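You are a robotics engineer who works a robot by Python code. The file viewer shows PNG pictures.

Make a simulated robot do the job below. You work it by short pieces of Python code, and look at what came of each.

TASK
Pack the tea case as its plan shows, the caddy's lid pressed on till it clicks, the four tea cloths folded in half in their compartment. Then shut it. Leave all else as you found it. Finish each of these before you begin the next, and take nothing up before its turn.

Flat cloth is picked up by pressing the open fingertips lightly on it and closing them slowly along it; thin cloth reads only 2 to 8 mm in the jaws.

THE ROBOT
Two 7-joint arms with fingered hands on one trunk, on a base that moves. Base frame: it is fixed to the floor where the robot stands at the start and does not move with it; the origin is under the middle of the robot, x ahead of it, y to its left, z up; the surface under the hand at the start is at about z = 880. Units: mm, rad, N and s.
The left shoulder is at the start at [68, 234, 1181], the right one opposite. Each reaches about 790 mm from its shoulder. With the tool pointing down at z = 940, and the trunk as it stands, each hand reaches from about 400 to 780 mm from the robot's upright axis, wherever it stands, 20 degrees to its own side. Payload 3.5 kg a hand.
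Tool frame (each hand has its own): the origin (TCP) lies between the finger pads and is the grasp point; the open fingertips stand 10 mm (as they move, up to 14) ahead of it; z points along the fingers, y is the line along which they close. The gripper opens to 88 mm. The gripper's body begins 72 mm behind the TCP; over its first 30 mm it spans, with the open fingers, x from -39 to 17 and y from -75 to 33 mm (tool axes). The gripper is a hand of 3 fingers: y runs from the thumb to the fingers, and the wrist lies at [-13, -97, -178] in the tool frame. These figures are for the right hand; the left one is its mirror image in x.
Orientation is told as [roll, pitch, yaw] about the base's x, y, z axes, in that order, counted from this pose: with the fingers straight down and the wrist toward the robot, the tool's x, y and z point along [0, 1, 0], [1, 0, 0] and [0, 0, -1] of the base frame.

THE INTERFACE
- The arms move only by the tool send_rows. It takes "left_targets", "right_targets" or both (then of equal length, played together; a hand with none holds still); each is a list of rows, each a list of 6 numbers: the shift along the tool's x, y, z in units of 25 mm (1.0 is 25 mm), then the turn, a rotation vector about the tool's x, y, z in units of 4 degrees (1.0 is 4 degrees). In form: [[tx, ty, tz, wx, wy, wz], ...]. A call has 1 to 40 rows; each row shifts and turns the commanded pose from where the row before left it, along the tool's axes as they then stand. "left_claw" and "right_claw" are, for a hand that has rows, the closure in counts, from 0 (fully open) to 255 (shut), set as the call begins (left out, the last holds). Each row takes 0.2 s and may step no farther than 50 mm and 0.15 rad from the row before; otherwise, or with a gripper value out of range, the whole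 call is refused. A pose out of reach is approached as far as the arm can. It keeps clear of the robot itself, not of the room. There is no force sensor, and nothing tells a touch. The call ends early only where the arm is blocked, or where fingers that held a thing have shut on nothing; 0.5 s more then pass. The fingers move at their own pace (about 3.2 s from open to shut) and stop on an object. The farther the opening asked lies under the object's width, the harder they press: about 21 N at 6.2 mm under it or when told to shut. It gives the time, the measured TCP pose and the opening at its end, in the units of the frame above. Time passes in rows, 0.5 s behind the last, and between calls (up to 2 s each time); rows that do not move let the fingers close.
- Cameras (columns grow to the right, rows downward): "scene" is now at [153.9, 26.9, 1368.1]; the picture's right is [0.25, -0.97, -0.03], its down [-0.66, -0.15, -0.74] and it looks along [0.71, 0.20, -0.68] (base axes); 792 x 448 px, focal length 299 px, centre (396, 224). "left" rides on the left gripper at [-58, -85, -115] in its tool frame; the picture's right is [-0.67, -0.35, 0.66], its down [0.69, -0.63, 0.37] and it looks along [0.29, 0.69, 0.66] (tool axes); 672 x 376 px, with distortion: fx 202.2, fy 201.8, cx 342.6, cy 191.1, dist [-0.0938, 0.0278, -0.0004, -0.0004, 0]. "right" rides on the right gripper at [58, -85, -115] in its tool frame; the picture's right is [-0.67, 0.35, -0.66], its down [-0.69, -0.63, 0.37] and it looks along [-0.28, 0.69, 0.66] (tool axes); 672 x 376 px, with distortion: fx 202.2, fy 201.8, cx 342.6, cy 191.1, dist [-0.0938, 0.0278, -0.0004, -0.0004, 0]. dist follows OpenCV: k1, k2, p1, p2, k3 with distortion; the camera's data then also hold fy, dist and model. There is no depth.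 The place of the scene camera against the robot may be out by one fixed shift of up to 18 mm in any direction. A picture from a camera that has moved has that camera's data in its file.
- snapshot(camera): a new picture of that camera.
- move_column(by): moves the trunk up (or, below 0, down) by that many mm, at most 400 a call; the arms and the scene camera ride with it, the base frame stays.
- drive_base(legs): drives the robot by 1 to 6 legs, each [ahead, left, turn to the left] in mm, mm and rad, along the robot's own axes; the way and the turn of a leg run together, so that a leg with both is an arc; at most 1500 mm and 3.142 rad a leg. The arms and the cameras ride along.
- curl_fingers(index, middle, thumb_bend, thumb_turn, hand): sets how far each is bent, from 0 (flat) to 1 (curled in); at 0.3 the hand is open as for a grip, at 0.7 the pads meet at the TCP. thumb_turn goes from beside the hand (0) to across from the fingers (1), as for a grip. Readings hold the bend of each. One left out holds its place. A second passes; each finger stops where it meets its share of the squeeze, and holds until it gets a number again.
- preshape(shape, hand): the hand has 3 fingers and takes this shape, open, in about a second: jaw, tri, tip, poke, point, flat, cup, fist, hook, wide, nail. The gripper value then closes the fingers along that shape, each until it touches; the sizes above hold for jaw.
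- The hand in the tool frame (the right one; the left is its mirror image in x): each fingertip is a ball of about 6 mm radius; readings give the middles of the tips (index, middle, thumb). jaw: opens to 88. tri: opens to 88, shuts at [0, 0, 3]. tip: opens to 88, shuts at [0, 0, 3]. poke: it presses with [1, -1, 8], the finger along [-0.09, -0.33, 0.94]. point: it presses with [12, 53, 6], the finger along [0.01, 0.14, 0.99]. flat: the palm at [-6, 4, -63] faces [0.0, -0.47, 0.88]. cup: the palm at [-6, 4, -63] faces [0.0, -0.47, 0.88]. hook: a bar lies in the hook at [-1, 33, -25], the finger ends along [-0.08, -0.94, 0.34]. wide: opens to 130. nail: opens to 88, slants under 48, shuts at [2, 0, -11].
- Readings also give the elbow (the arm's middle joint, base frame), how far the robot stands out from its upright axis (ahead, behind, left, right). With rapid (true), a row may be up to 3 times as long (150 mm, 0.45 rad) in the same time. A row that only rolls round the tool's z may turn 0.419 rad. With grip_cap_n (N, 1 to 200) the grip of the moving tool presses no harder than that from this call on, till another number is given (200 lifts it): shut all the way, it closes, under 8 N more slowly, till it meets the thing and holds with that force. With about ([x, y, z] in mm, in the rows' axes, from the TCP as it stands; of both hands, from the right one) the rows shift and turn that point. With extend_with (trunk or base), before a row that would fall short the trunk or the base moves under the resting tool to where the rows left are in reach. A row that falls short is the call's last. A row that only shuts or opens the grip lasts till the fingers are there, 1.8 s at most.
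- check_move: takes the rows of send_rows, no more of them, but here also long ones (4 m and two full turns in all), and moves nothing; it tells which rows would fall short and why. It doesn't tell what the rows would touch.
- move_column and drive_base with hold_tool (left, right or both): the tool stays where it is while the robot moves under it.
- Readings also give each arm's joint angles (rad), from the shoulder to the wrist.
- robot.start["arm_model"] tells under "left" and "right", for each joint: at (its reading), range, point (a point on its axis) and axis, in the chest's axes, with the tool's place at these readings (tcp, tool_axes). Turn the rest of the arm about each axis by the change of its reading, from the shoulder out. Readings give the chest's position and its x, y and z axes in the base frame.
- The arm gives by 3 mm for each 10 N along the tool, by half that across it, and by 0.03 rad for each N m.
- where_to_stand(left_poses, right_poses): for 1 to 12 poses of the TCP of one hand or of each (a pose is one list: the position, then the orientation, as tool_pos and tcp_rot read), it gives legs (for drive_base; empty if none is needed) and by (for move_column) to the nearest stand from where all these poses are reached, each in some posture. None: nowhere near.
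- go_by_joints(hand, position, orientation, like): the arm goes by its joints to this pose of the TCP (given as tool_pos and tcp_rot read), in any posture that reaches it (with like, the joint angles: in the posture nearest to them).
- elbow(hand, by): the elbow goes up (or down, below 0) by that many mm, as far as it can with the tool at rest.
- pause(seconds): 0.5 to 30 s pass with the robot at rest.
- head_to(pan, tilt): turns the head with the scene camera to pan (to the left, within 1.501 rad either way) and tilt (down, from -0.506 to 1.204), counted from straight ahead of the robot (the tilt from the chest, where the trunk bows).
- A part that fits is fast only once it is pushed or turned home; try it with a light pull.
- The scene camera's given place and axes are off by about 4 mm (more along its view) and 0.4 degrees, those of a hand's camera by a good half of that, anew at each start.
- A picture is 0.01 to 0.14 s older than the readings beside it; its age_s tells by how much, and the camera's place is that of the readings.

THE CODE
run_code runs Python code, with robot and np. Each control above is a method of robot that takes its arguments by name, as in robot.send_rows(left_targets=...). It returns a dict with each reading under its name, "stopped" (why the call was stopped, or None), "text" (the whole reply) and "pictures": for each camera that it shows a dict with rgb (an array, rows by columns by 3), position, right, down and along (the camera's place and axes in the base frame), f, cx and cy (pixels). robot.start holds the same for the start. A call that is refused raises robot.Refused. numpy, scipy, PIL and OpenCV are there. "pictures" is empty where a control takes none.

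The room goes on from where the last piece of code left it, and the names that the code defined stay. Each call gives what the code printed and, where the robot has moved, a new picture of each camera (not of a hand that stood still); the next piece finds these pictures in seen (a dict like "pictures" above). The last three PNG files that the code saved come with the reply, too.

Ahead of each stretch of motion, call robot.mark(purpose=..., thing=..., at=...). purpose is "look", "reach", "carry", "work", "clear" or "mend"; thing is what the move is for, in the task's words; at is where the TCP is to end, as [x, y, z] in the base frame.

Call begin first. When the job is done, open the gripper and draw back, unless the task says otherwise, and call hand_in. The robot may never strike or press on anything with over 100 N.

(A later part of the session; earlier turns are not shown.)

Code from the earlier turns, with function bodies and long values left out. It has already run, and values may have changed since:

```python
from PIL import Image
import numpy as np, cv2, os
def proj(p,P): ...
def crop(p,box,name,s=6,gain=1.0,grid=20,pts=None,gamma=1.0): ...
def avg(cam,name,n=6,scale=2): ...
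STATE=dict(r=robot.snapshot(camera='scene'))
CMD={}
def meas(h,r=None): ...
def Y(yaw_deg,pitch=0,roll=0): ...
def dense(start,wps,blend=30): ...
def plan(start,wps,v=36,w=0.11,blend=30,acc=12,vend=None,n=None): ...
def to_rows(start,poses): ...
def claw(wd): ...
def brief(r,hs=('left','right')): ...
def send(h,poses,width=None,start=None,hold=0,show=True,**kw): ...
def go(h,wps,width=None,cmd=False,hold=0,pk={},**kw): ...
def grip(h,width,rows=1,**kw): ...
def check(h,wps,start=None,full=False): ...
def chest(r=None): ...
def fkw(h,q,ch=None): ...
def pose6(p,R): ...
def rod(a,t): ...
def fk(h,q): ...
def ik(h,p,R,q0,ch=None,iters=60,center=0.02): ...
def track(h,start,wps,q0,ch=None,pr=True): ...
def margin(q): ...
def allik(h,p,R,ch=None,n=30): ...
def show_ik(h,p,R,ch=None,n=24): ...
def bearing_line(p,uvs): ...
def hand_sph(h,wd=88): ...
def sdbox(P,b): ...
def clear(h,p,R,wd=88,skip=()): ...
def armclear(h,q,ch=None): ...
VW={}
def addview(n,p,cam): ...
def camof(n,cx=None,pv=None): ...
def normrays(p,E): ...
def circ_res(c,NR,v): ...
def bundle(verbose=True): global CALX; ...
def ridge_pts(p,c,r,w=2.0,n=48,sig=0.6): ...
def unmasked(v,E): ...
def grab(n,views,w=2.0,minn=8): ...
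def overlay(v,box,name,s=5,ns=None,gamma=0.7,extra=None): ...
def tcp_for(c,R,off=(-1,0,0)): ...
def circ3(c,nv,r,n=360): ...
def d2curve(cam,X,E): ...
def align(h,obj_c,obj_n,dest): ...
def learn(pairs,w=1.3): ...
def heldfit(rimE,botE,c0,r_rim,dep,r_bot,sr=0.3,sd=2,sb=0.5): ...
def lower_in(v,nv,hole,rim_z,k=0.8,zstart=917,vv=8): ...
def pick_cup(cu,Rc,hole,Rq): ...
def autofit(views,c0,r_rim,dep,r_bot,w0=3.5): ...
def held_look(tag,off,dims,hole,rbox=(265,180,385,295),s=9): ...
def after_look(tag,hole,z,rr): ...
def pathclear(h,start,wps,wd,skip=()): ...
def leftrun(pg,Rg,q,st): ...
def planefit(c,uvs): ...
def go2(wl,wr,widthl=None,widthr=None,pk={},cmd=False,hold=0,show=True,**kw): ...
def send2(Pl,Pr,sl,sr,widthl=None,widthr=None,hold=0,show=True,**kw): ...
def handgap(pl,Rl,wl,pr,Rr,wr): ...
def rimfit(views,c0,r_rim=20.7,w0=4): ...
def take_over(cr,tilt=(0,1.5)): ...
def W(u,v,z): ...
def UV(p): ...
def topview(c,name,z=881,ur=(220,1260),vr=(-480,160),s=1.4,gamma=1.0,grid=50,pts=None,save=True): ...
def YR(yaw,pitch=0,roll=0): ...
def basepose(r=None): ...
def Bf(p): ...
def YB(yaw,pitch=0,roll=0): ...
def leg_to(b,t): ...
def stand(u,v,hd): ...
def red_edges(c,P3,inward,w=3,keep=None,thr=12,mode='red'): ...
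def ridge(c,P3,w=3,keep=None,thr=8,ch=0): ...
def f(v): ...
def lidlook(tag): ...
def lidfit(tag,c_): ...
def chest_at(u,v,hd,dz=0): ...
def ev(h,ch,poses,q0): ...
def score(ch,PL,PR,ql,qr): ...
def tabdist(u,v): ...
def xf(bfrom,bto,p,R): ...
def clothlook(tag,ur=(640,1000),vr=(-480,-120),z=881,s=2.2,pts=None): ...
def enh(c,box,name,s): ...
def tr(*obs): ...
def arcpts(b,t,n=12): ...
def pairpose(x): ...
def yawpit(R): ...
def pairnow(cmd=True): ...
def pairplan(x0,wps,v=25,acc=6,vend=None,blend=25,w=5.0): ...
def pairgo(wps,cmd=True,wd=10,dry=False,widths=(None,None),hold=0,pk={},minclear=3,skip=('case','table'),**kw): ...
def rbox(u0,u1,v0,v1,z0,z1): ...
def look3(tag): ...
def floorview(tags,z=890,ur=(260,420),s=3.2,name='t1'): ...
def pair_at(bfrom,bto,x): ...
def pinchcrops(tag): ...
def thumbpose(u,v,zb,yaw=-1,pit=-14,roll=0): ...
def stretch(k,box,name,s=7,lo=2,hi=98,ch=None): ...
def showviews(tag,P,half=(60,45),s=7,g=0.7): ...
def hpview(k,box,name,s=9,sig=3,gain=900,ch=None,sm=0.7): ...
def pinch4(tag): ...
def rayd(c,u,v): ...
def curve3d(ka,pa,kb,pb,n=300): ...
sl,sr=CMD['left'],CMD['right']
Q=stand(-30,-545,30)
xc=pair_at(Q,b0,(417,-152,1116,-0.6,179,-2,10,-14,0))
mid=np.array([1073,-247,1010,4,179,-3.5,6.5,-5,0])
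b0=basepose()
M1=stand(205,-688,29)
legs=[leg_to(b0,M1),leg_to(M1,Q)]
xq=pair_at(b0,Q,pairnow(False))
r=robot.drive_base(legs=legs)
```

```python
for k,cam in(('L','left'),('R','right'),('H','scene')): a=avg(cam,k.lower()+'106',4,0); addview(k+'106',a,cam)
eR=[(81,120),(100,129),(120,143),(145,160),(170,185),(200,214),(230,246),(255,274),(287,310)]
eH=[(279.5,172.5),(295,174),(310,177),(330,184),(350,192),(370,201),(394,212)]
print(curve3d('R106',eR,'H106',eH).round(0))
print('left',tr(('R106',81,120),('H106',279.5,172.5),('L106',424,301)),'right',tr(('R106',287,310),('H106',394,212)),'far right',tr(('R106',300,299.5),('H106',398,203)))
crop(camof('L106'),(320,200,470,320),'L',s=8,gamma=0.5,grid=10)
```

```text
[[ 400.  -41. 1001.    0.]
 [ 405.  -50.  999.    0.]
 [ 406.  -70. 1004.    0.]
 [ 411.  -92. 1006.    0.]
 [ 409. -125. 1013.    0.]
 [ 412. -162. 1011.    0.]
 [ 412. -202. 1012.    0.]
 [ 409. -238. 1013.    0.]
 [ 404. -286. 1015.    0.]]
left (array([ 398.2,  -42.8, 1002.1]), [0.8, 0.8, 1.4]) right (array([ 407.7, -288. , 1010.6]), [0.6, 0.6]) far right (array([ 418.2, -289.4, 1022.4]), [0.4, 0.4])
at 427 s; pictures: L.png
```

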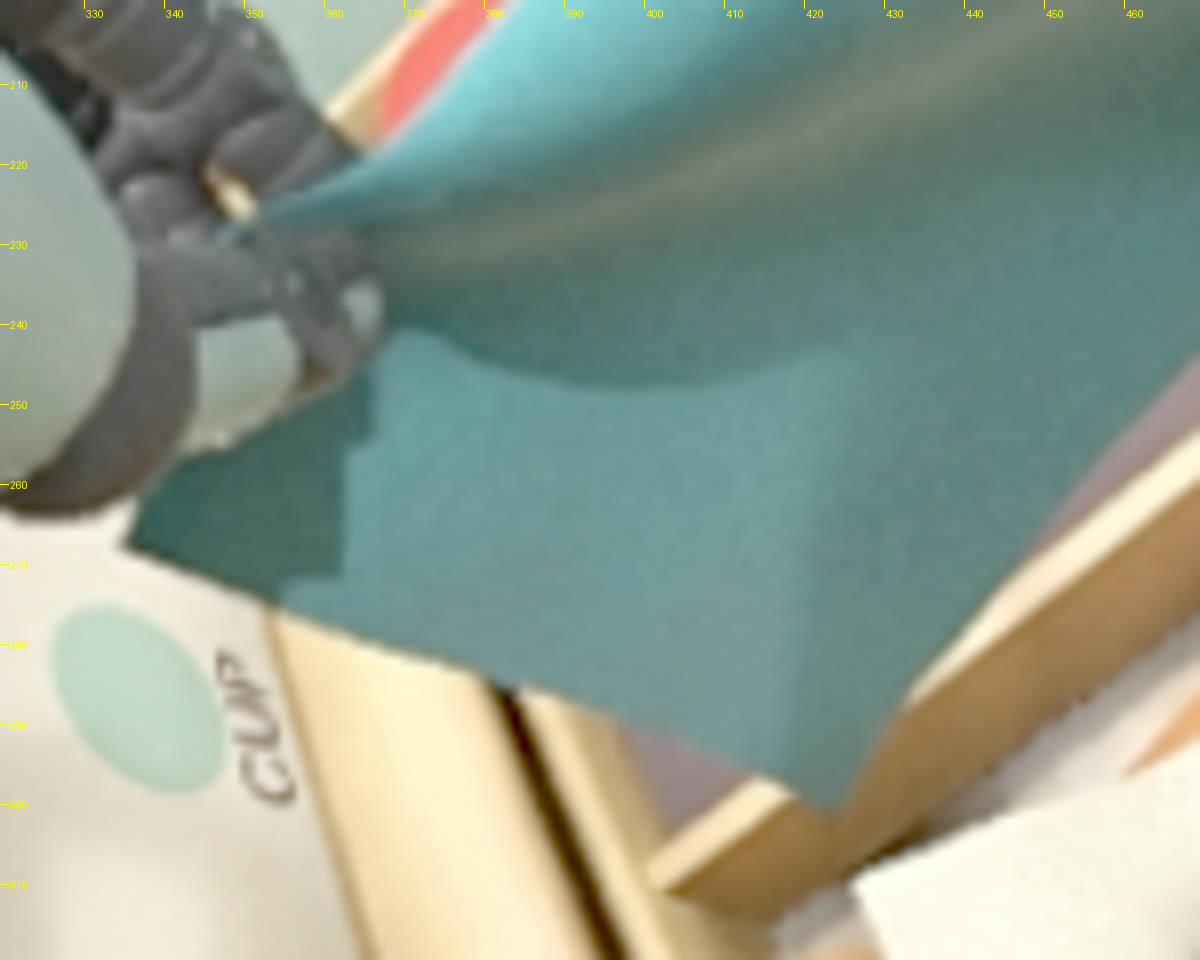

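```python
robot.mark(purpose='carry',thing='tea cloth (blue)',at=list(W(334,-113,930)))
r=pairgo([(435,-113,1062,-2,179,-1,12,-14,12,12),(433,-113,1031,-2,179,-1,12,-14,14,6),(417,-113,1009,-1.5,179,-1,12,-14,14,6),(409,-113,996,-1,179,-1,12,-14,14)],pk=dict(v=10,acc=3))
look3('107')
crop(camof('L107'),(330,60,670,376),'L',s=4,gamma=0.6,grid=20)
crop(camof('R107'),(20,20,380,376),'R',s=4,gamma=0.5,grid=20)
crop(camof('H107'),(225,160,425,300),'H',s=6,gamma=0.6,grid=10)
```

```text
rows 18 gap 40 {'lid': 21.1, 'pot': 50.2}
every row is in reach
t 431.1 stopped None
 left pos [408.1, -46.7, 1002.3] rot [0.1, -14.1, -5.5] w 2.9 elbow [-4.0, -40.0, 1068.0] q [0.96, 0.88, -0.45, 1.48, 1.5, -1.21, 0.27]
 right pos [395.0, -225.1, 988.9] rot [0.2, -14.2, 7.9] w 5.2 elbow [343.0, -535.0, 1153.0] q [1.63, 0.21, -1.3, 1.4, 1.37, -2.18, 2.53]
 chest [-51.8, -537.9, 1166.7] base [-62.0, -545.9, 0.473]
at 431 s; pictures: scene, right, left, L.png, R.png, H.png
```

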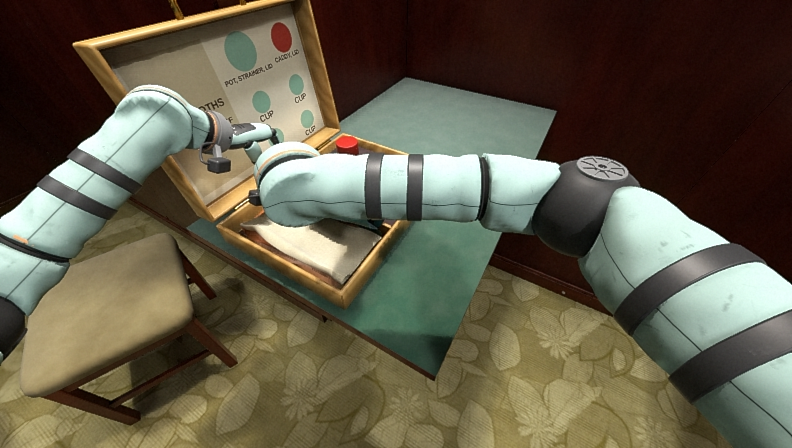

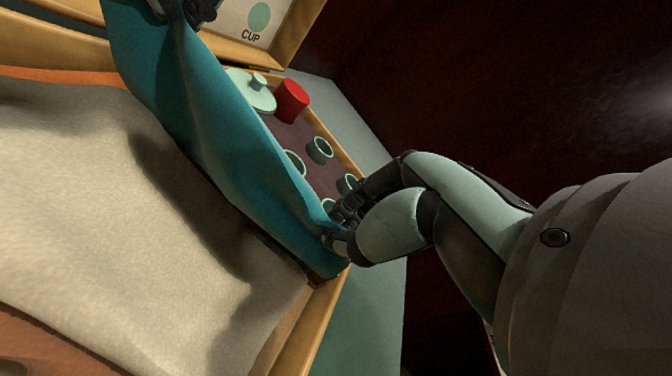

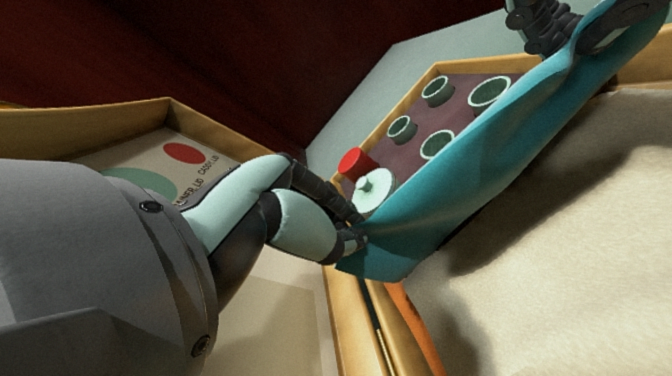

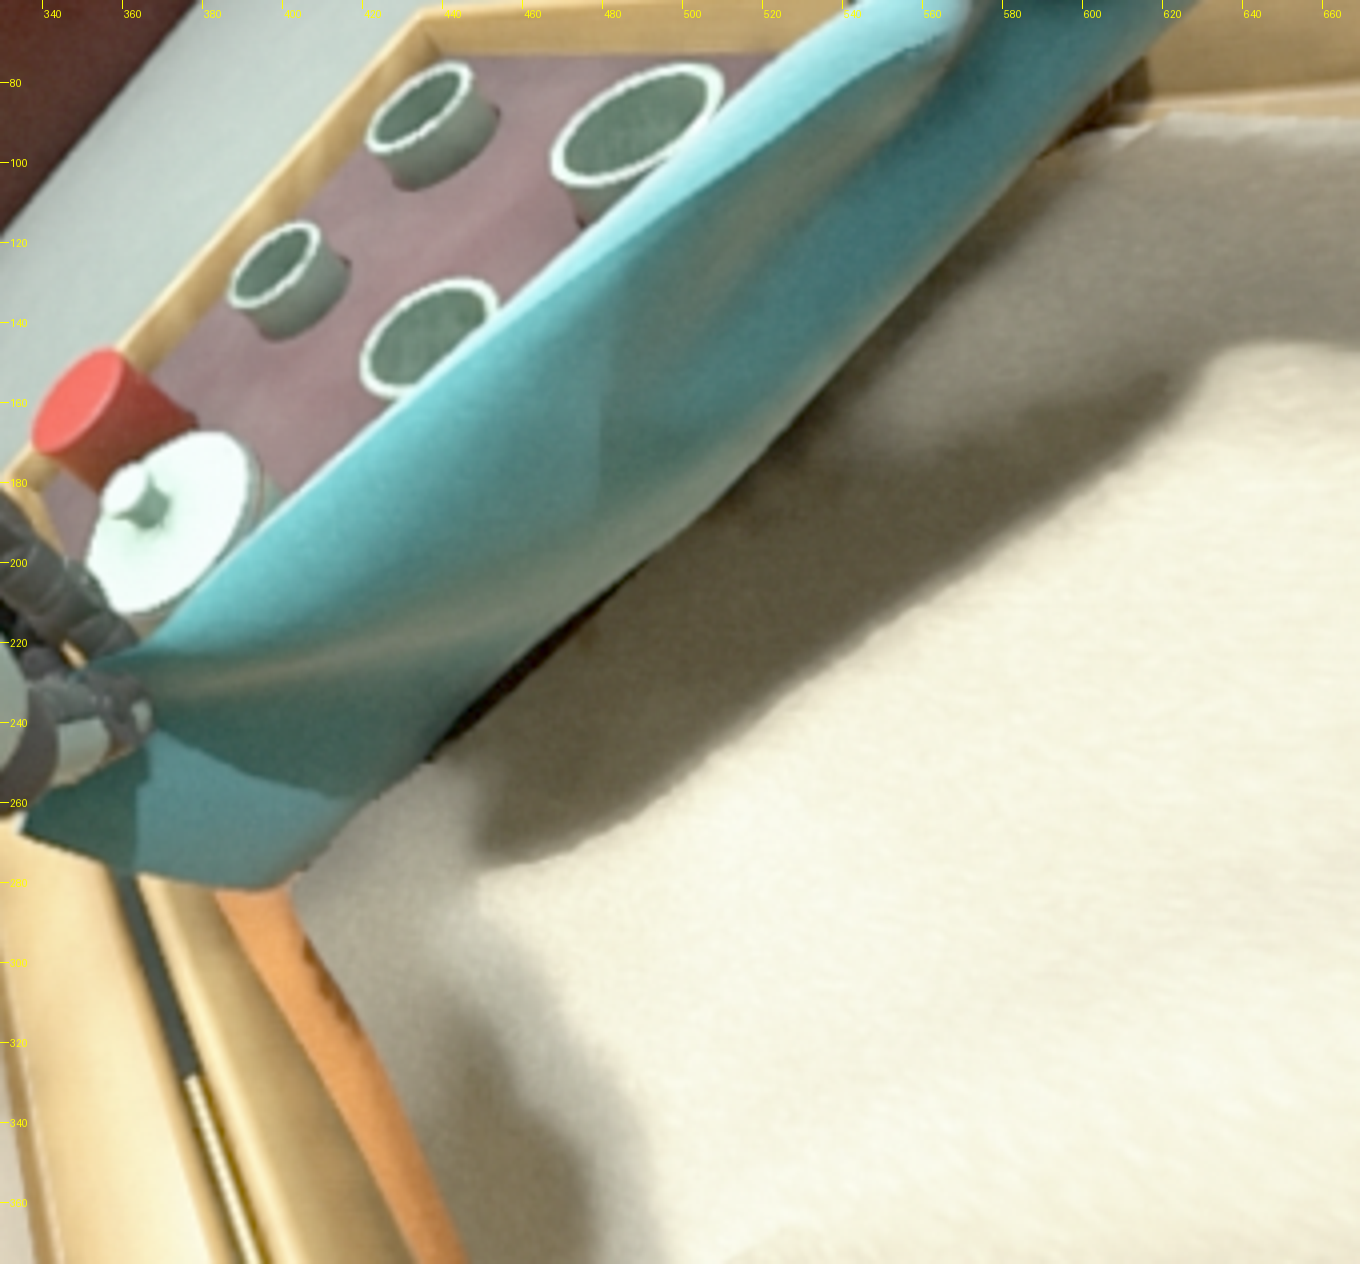

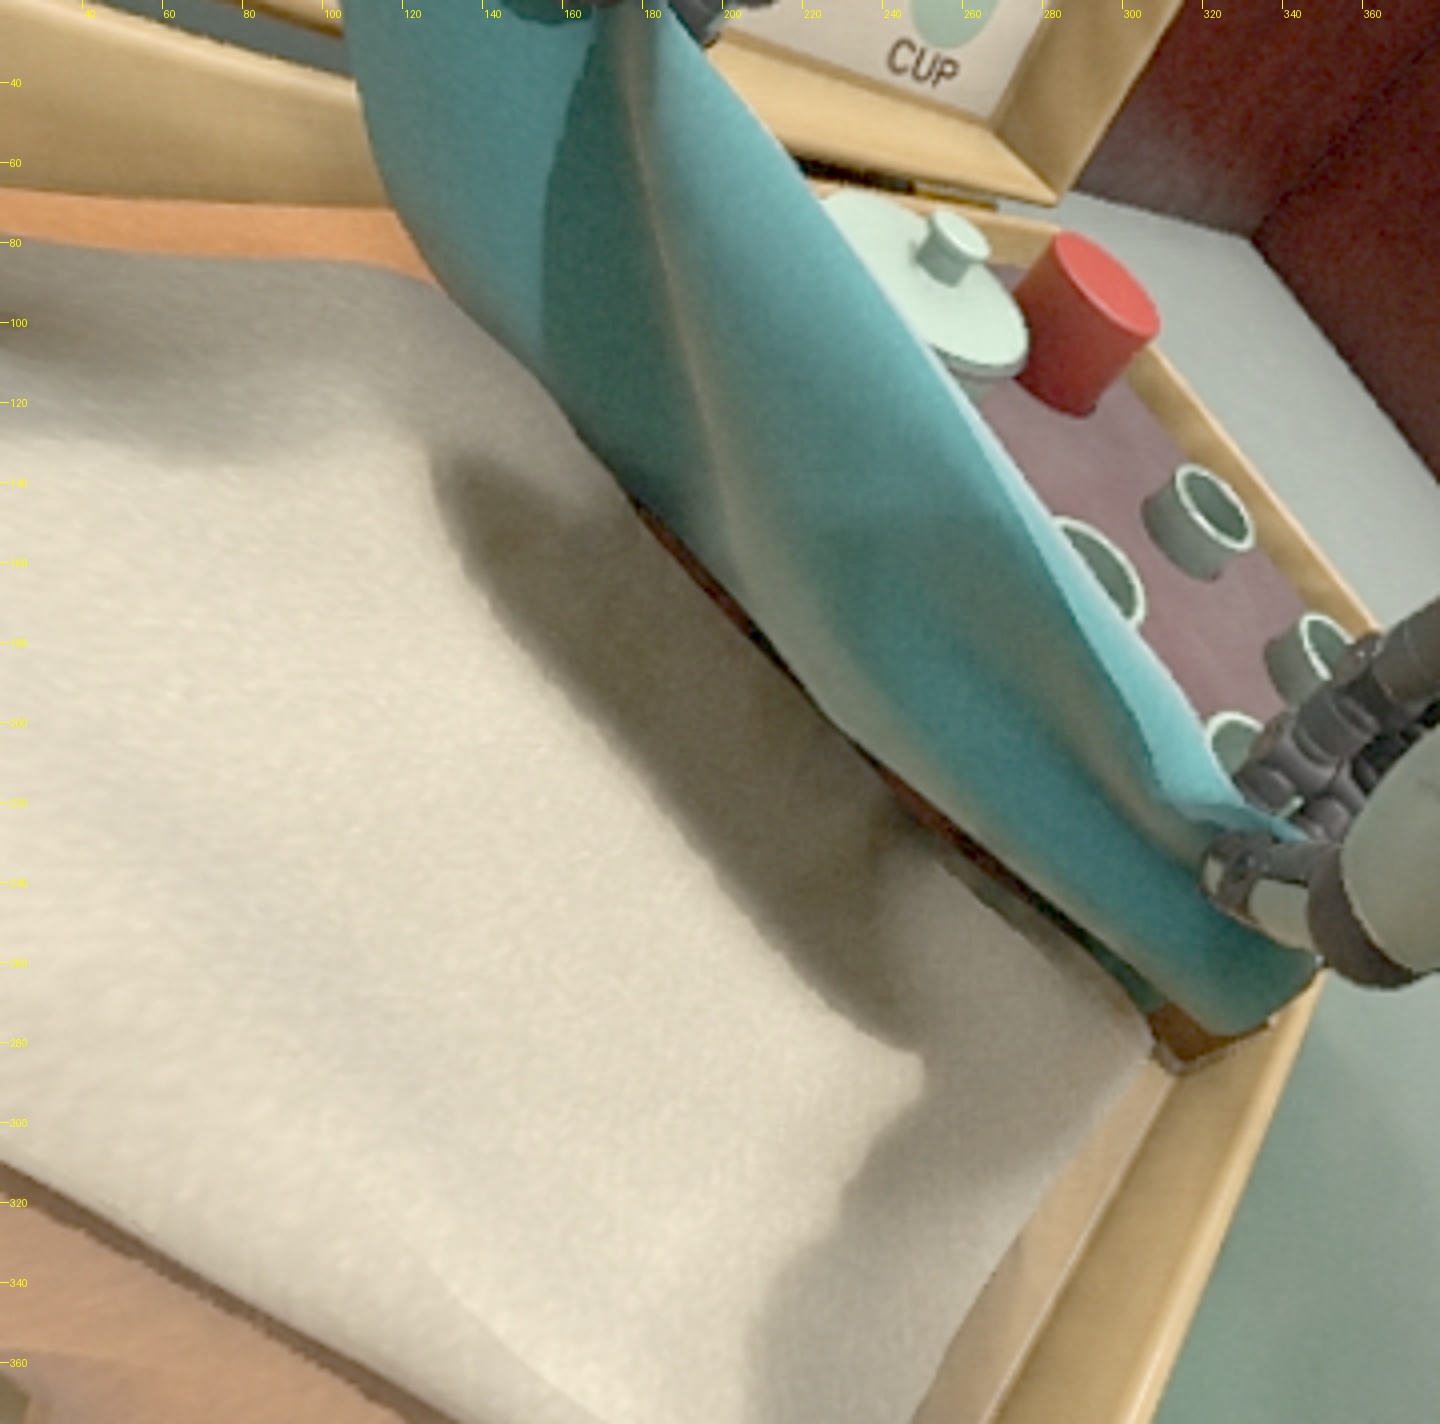

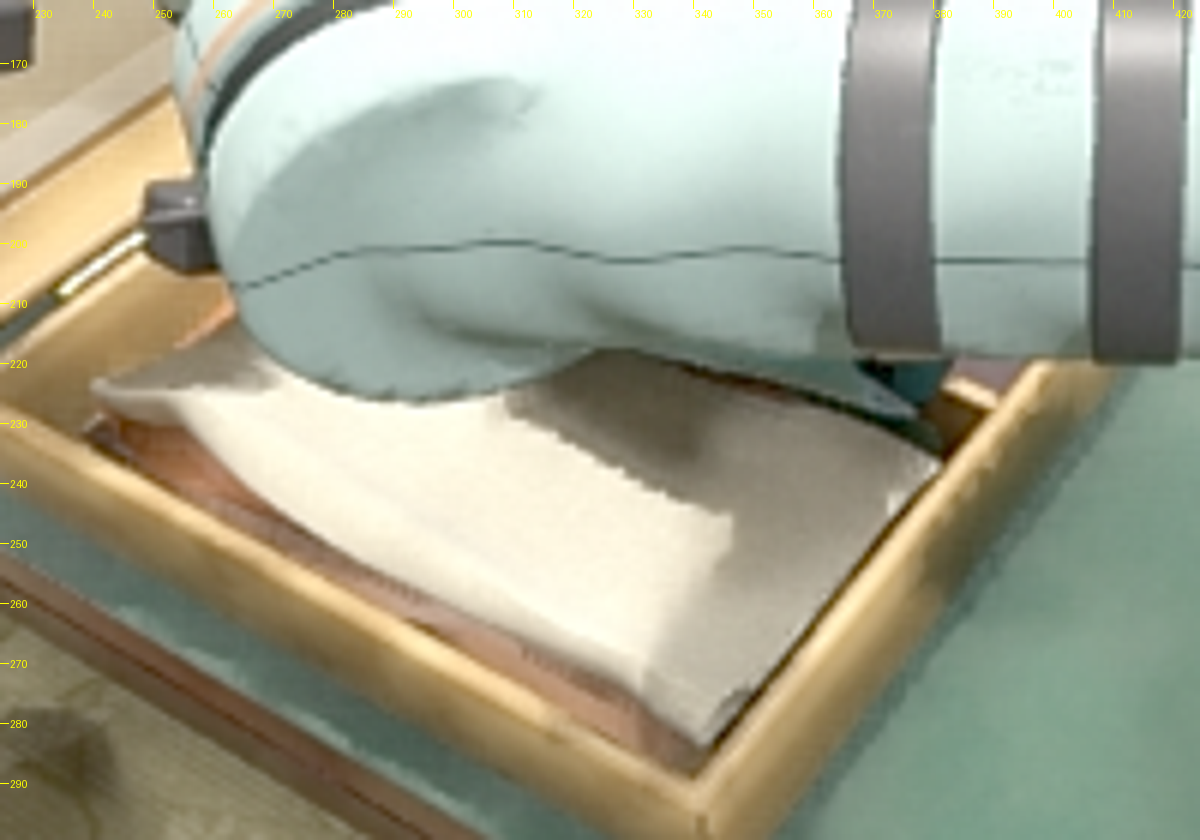

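```python
r=pairgo([(374,-113,970,-0.5,179,-1,12,-14,14,15),(338,-113,935,0,179,-1,12,-14,14)],pk=dict(v=10,acc=3))
look3('108')
for k in 'HLR':
    c=camof(k+'108'); Image.fromarray(np.clip(255*(c['rgb']/255.)**0.7,0,255).astype('uint8')).resize((c['rgb'].shape[1]*2,c['rgb'].shape[0]*2),Image.LANCZOS).save(k+'.png')
```

```text
rows 13 gap 43 {'lid': 21.0, 'pot': 51.3, 'w_near': 27.0, 'w_div': 57.0, 'w_front': 45.8, 'w_rear': 33.5}
every row is in reach
t 434.7 stopped None
 left pos [335.9, -42.9, 941.5] rot [0.0, -14.1, -4.4] w 2.9 elbow [-84.0, -33.0, 1038.0] q [0.66, 1.0, -0.38, 1.71, 1.44, -1.07, 0.26]
 right pos [326.1, -220.9, 928.0] rot [0.1, -14.1, 8.9] w 5.2 elbow [317.0, -513.0, 1118.0] q [1.55, 0.08, -1.4, 1.43, 1.38, -2.27, 2.74]
 chest [-52.4, -537.8, 1166.8] base [-62.1, -545.9, 0.473]
at 435 s; pictures: scene, right, left, H.png, L.png, R.png
```

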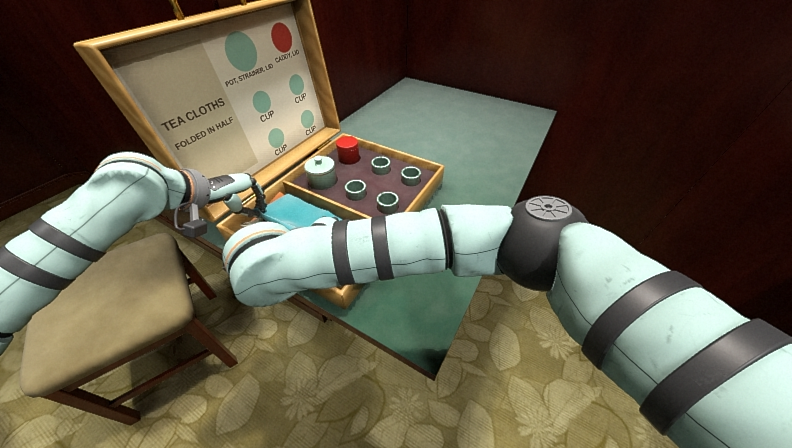

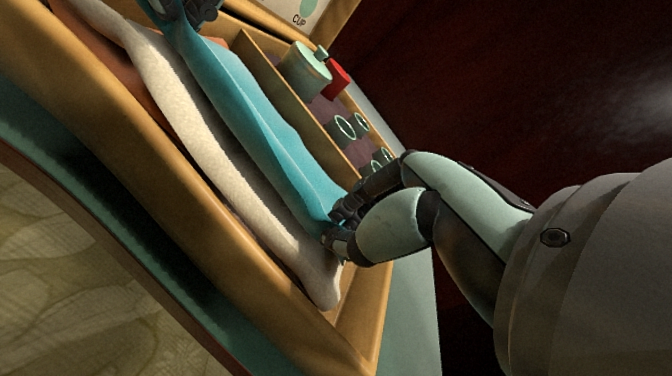

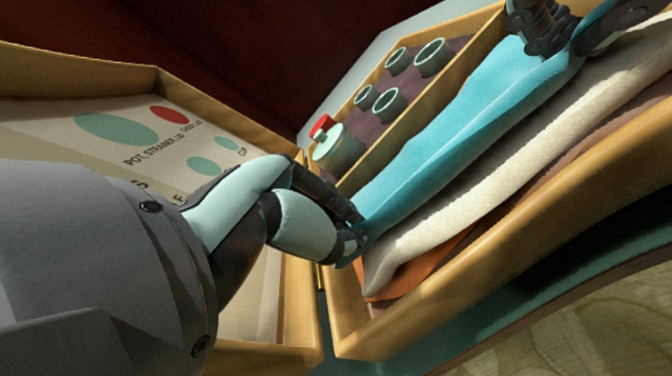

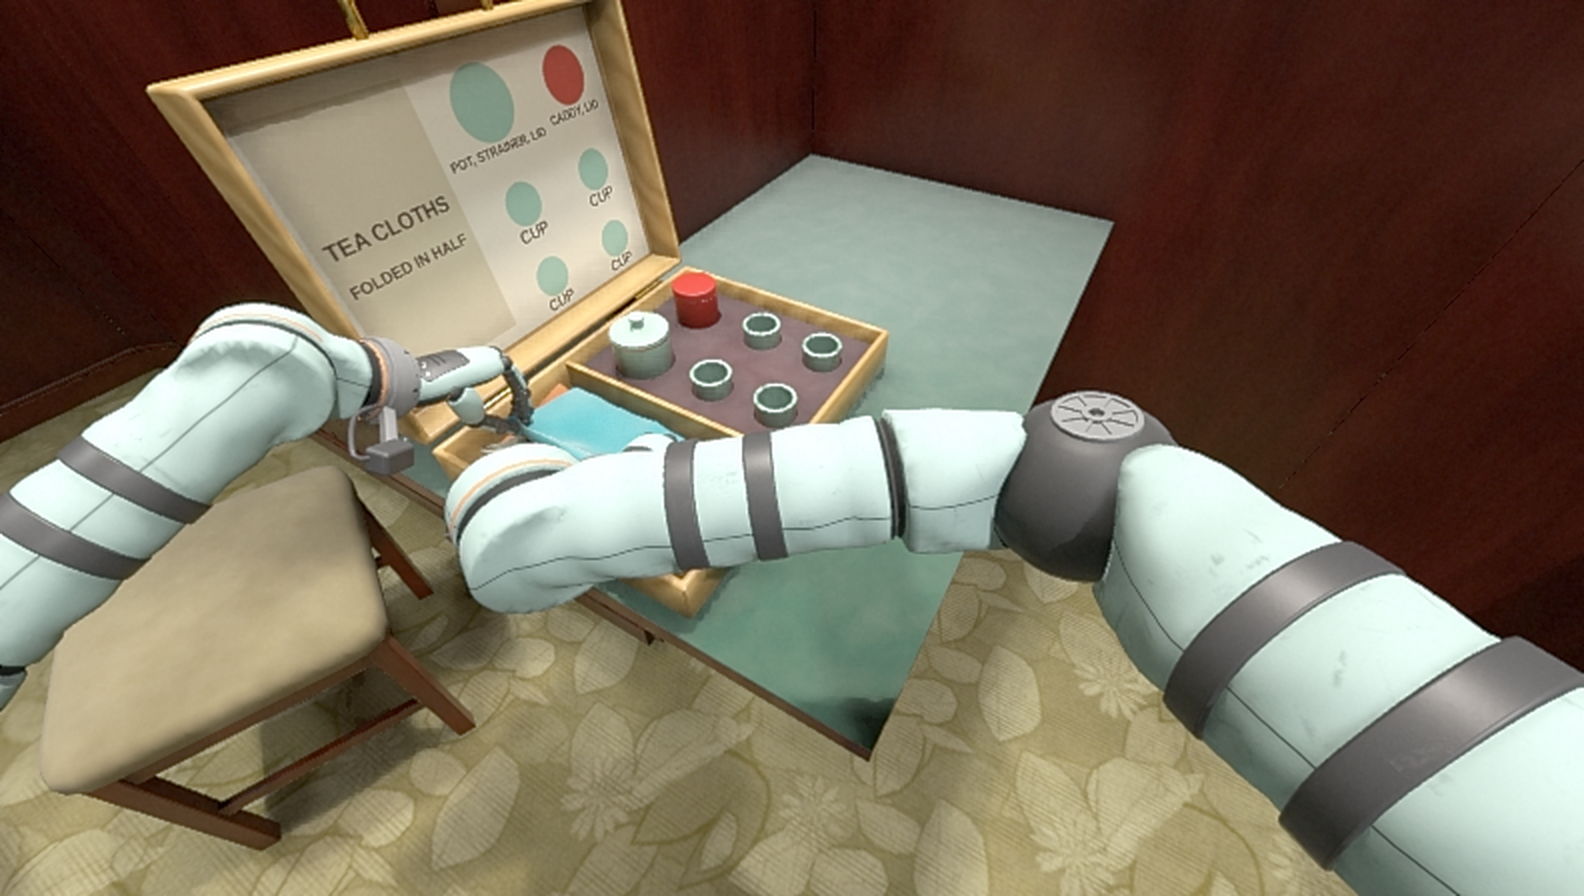

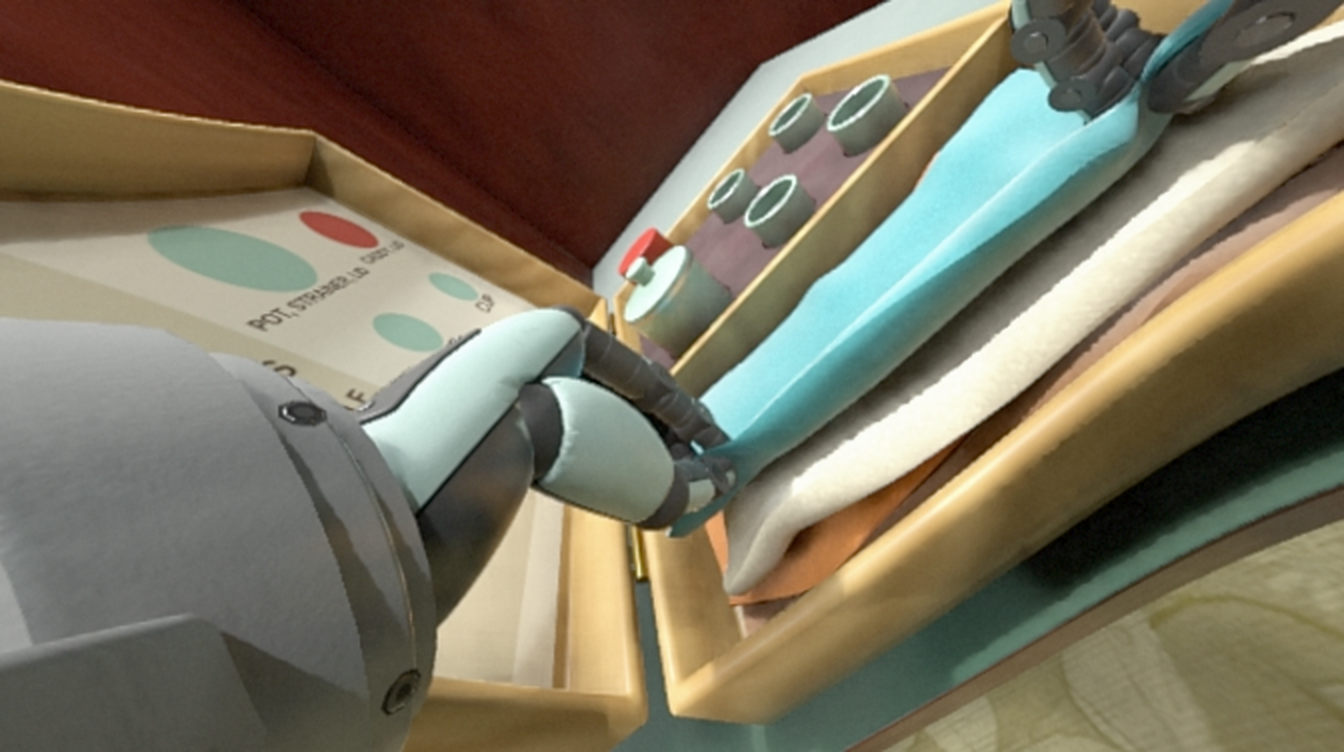

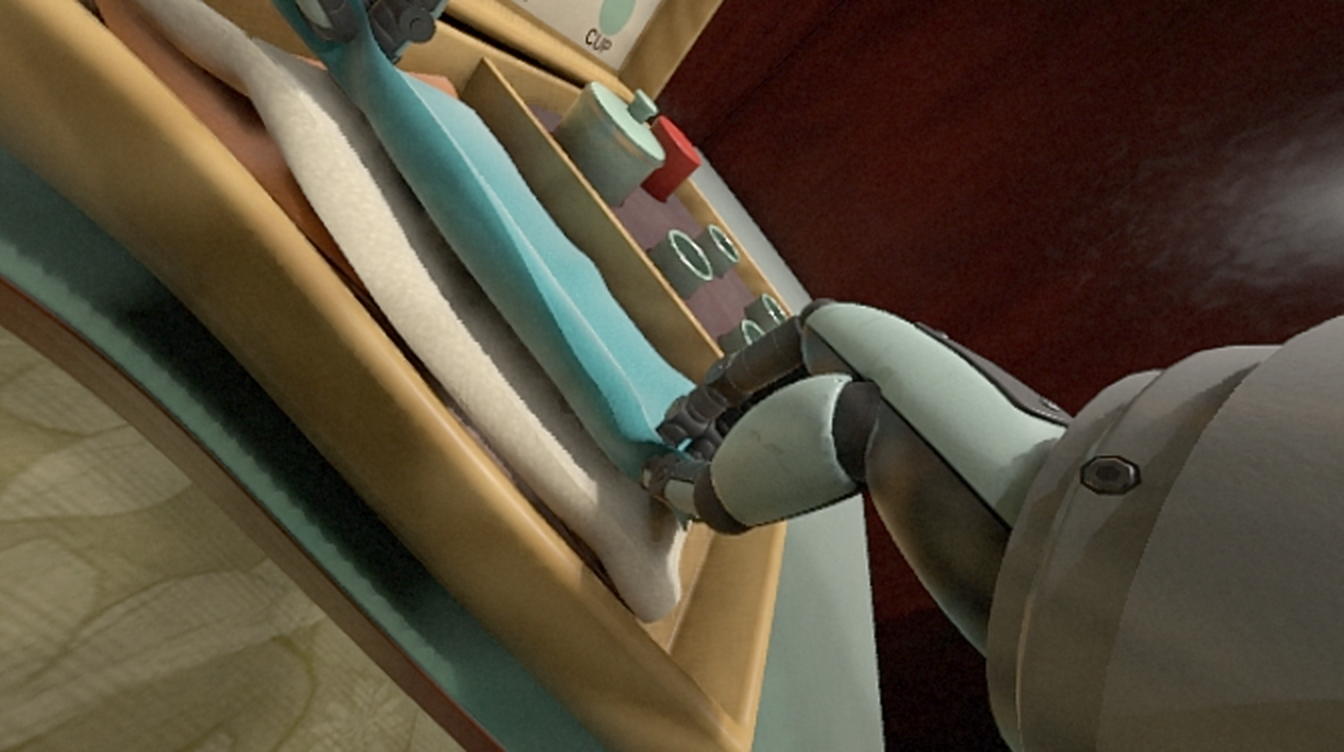

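```python
Hp=np.array([W(414,98,1270),W(536,98,1270),W(475,95,1225)]); lst=[]
for n in VW:
    try: c=camof(n)
    except Exception as e: continue
    d=(Hp-c['position'])@c['along']
    if d.min()<50: continue
    q=proj(c,Hp); h_,w_=c['rgb'].shape[:2]
    dd=(Hp-c['position']); 
    if (d/np.linalg.norm(dd,axis=1)).min()<0.45: continue
    if (q[:,0]>3).all() and (q[:,0]<w_-3).all() and (q[:,1]>3).all() and (q[:,1]<h_-3).all(): lst.append((round(np.linalg.norm(q[0]-q[1])),n,UV(c['position']).round().tolist(),q.round().tolist()))
for x in sorted(lst,reverse=True)[:25]: print(x)
```

```text
(121, 'L61a', [188.0, -86.0, 1131.0], [[4.0, 109.0], [124.0, 94.0], [138.0, 126.0]])
(118, 'L56', [199.0, -86.0, 1139.0], [[13.0, 123.0], [129.0, 102.0], [142.0, 135.0]])
(97, 'R33', [640.0, -216.0, 1191.0], [[535.0, 28.0], [598.0, 102.0], [515.0, 88.0]])
(83, 'L60a', [189.0, -86.0, 1161.0], [[71.0, 135.0], [150.0, 109.0], [164.0, 140.0]])
(82, 'R25', [236.0, -231.0, 1170.0], [[603.0, 74.0], [626.0, 152.0], [562.0, 138.0]])
(81, 'R29', [236.0, -231.0, 1169.0], [[601.0, 75.0], [624.0, 153.0], [561.0, 139.0]])
(80, 'L70', [784.0, -139.0, 1181.0], [[57.0, 286.0], [99.0, 217.0], [124.0, 266.0]])
(73, 'H46a', [585.0, -517.0, 1354.0], [[284.0, 14.0], [357.0, 18.0], [323.0, 47.0]])
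(73, 'H46', [584.0, -517.0, 1354.0], [[284.0, 14.0], [357.0, 18.0], [323.0, 47.0]])
(73, 'H45_958', [585.0, -520.0, 1354.0], [[284.0, 15.0], [357.0, 20.0], [323.0, 48.0]])
(73, 'H44', [585.0, -517.0, 1354.0], [[284.0, 14.0], [357.0, 18.0], [323.0, 47.0]])
(73, 'H43', [585.0, -517.0, 1354.0], [[284.0, 14.0], [356.0, 19.0], [323.0, 47.0]])
(73, 'H42a', [585.0, -517.0, 1354.0], [[284.0, 14.0], [356.0, 18.0], [323.0, 47.0]])
(73, 'H42', [585.0, -517.0, 1354.0], [[283.0, 14.0], [356.0, 18.0], [323.0, 47.0]])
(73, 'H41', [586.0, -519.0, 1354.0], [[283.0, 15.0], [356.0, 19.0], [323.0, 48.0]])
(73, 'H40', [585.0, -518.0, 1354.0], [[284.0, 14.0], [356.0, 19.0], [323.0, 47.0]])
(73, 'H39', [585.0, -517.0, 1354.0], [[283.0, 14.0], [356.0, 18.0], [323.0, 47.0]])
(73, 'H38', [585.0, -517.0, 1354.0], [[283.0, 14.0], [356.0, 18.0], [323.0, 47.0]])
(73, 'H35', [585.0, -517.0, 1354.0], [[283.0, 14.0], [356.0, 18.0], [323.0, 47.0]])
(73, 'H34', [585.0, -517.0, 1354.0], [[283.0, 14.0], [356.0, 18.0], [323.0, 47.0]])
(73, 'H33', [585.0, -517.0, 1354.0], [[284.0, 14.0], [356.0, 18.0], [323.0, 47.0]])
(72, 'H45_951', [585.0, -523.0, 1355.0], [[285.0, 16.0], [357.0, 21.0], [324.0, 49.0]])
(54, 'L48', [772.0, -408.0, 1120.0], [[106.0, 187.0], [132.0, 140.0], [144.0, 176.0]])
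(45, 'S0', [160.0, 37.0, 1351.0], [[421.0, 81.0], [448.0, 46.0], [437.0, 108.0]])
(44, 'L54', [780.0, -417.0, 1183.0], [[175.0, 189.0], [198.0, 151.0], [203.0, 181.0]])
at 435 s; pictures: none, as the robot has not moved
```

```python
def around(n,P,pad=25,s=7,g=0.6,name='t'):
    c=camof(n); q=proj(c,P); h_,w_=c['rgb'].shape[:2]
    box=(int(max(q[:,0].min()-pad,0)),int(max(q[:,1].min()-pad,0)),int(min(q[:,0].max()+pad,w_)),int(min(q[:,1].max()+pad,h_)))
    crop(c,box,name,s=s,gamma=g,grid=10); return np.array(Image.open(name+'.png'))
def mosaic(ims,name):
    h_=max(i.shape[0] for i in ims); Image.fromarray(np.hstack([np.pad(i,((0,h_-i.shape[0]),(0,6),(0,0))) for i in ims])).save(name+'.png')
mosaic([around('H46a',Hp,s=10),around('S0',Hp,s=8)],'H')
mosaic([around('L60a',Hp,s=7),around('R33',Hp,s=6)],'L')
mosaic([around('R25',Hp,s=7),around('L70',Hp,s=7)],'R')
```

```text
at 435 s; pictures: L.png, t.png, R.png
```

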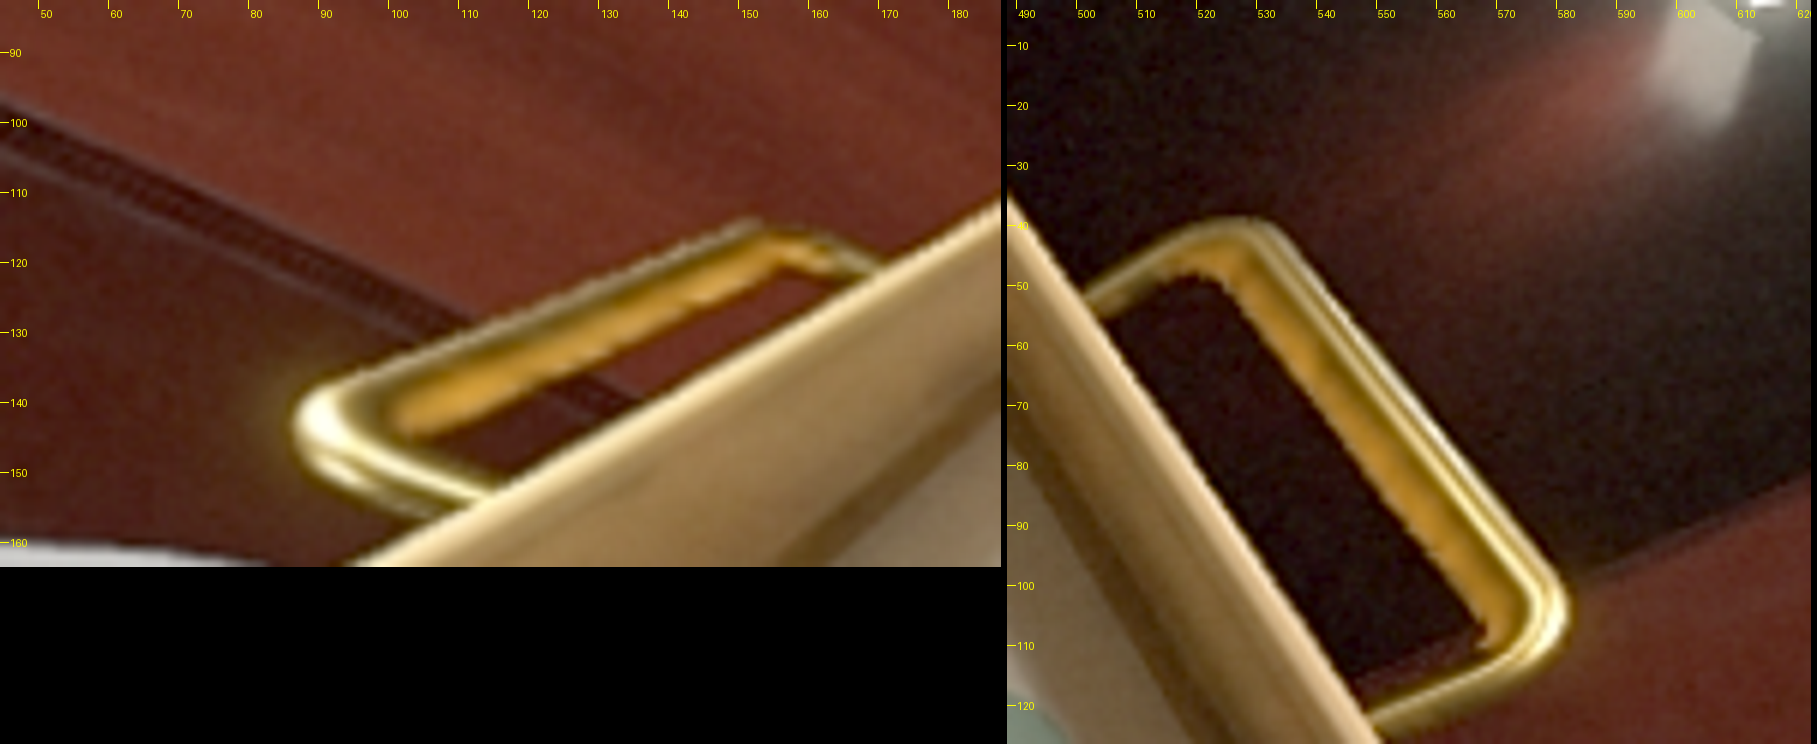

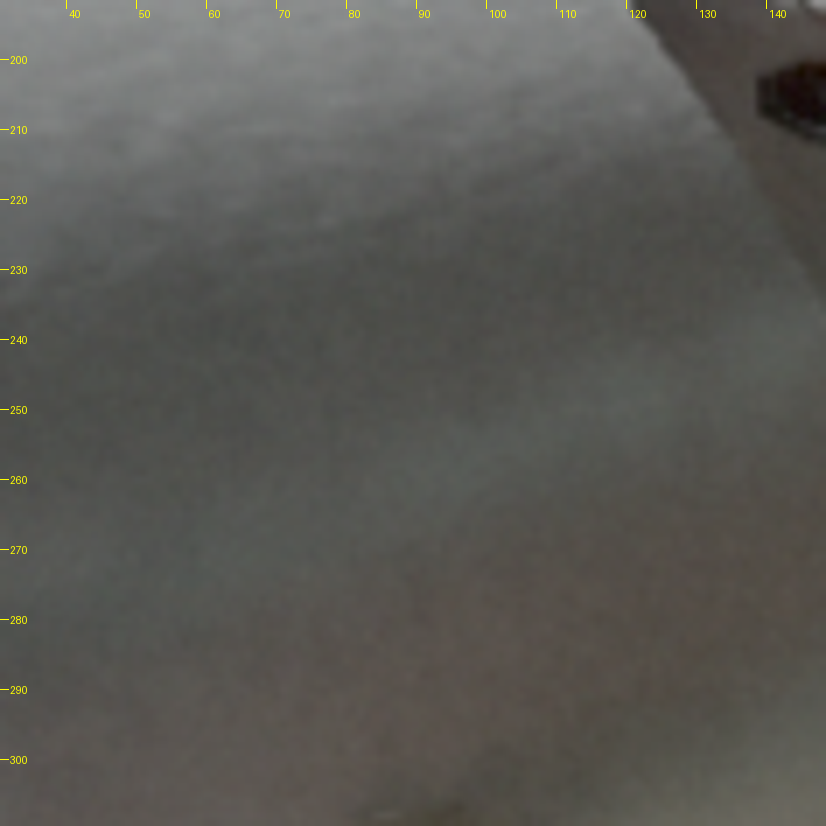

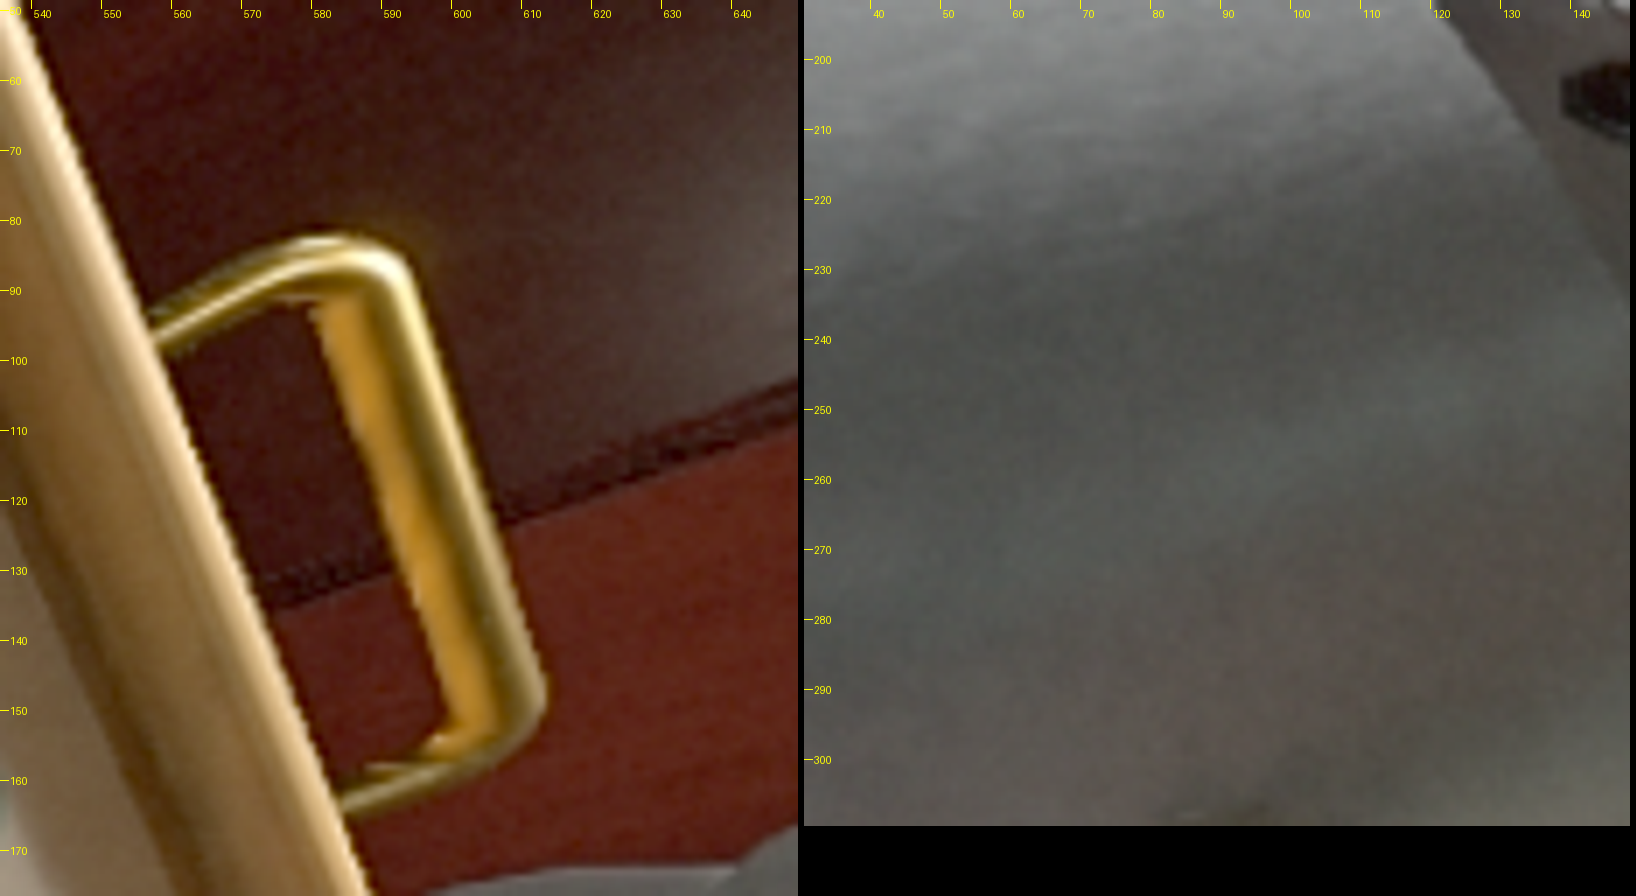

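View H.png

```text
The path H.png is not an absolute path, it should start with `/`. Maybe you meant /H.png?
```

```python
mosaic([around('H46a',Hp,s=10),around('S0',Hp,s=8)],'H')
import os; print(os.getcwd())
```

```text
/workdir/runs/start0
at 435 s; pictures: t.png, H.png
```

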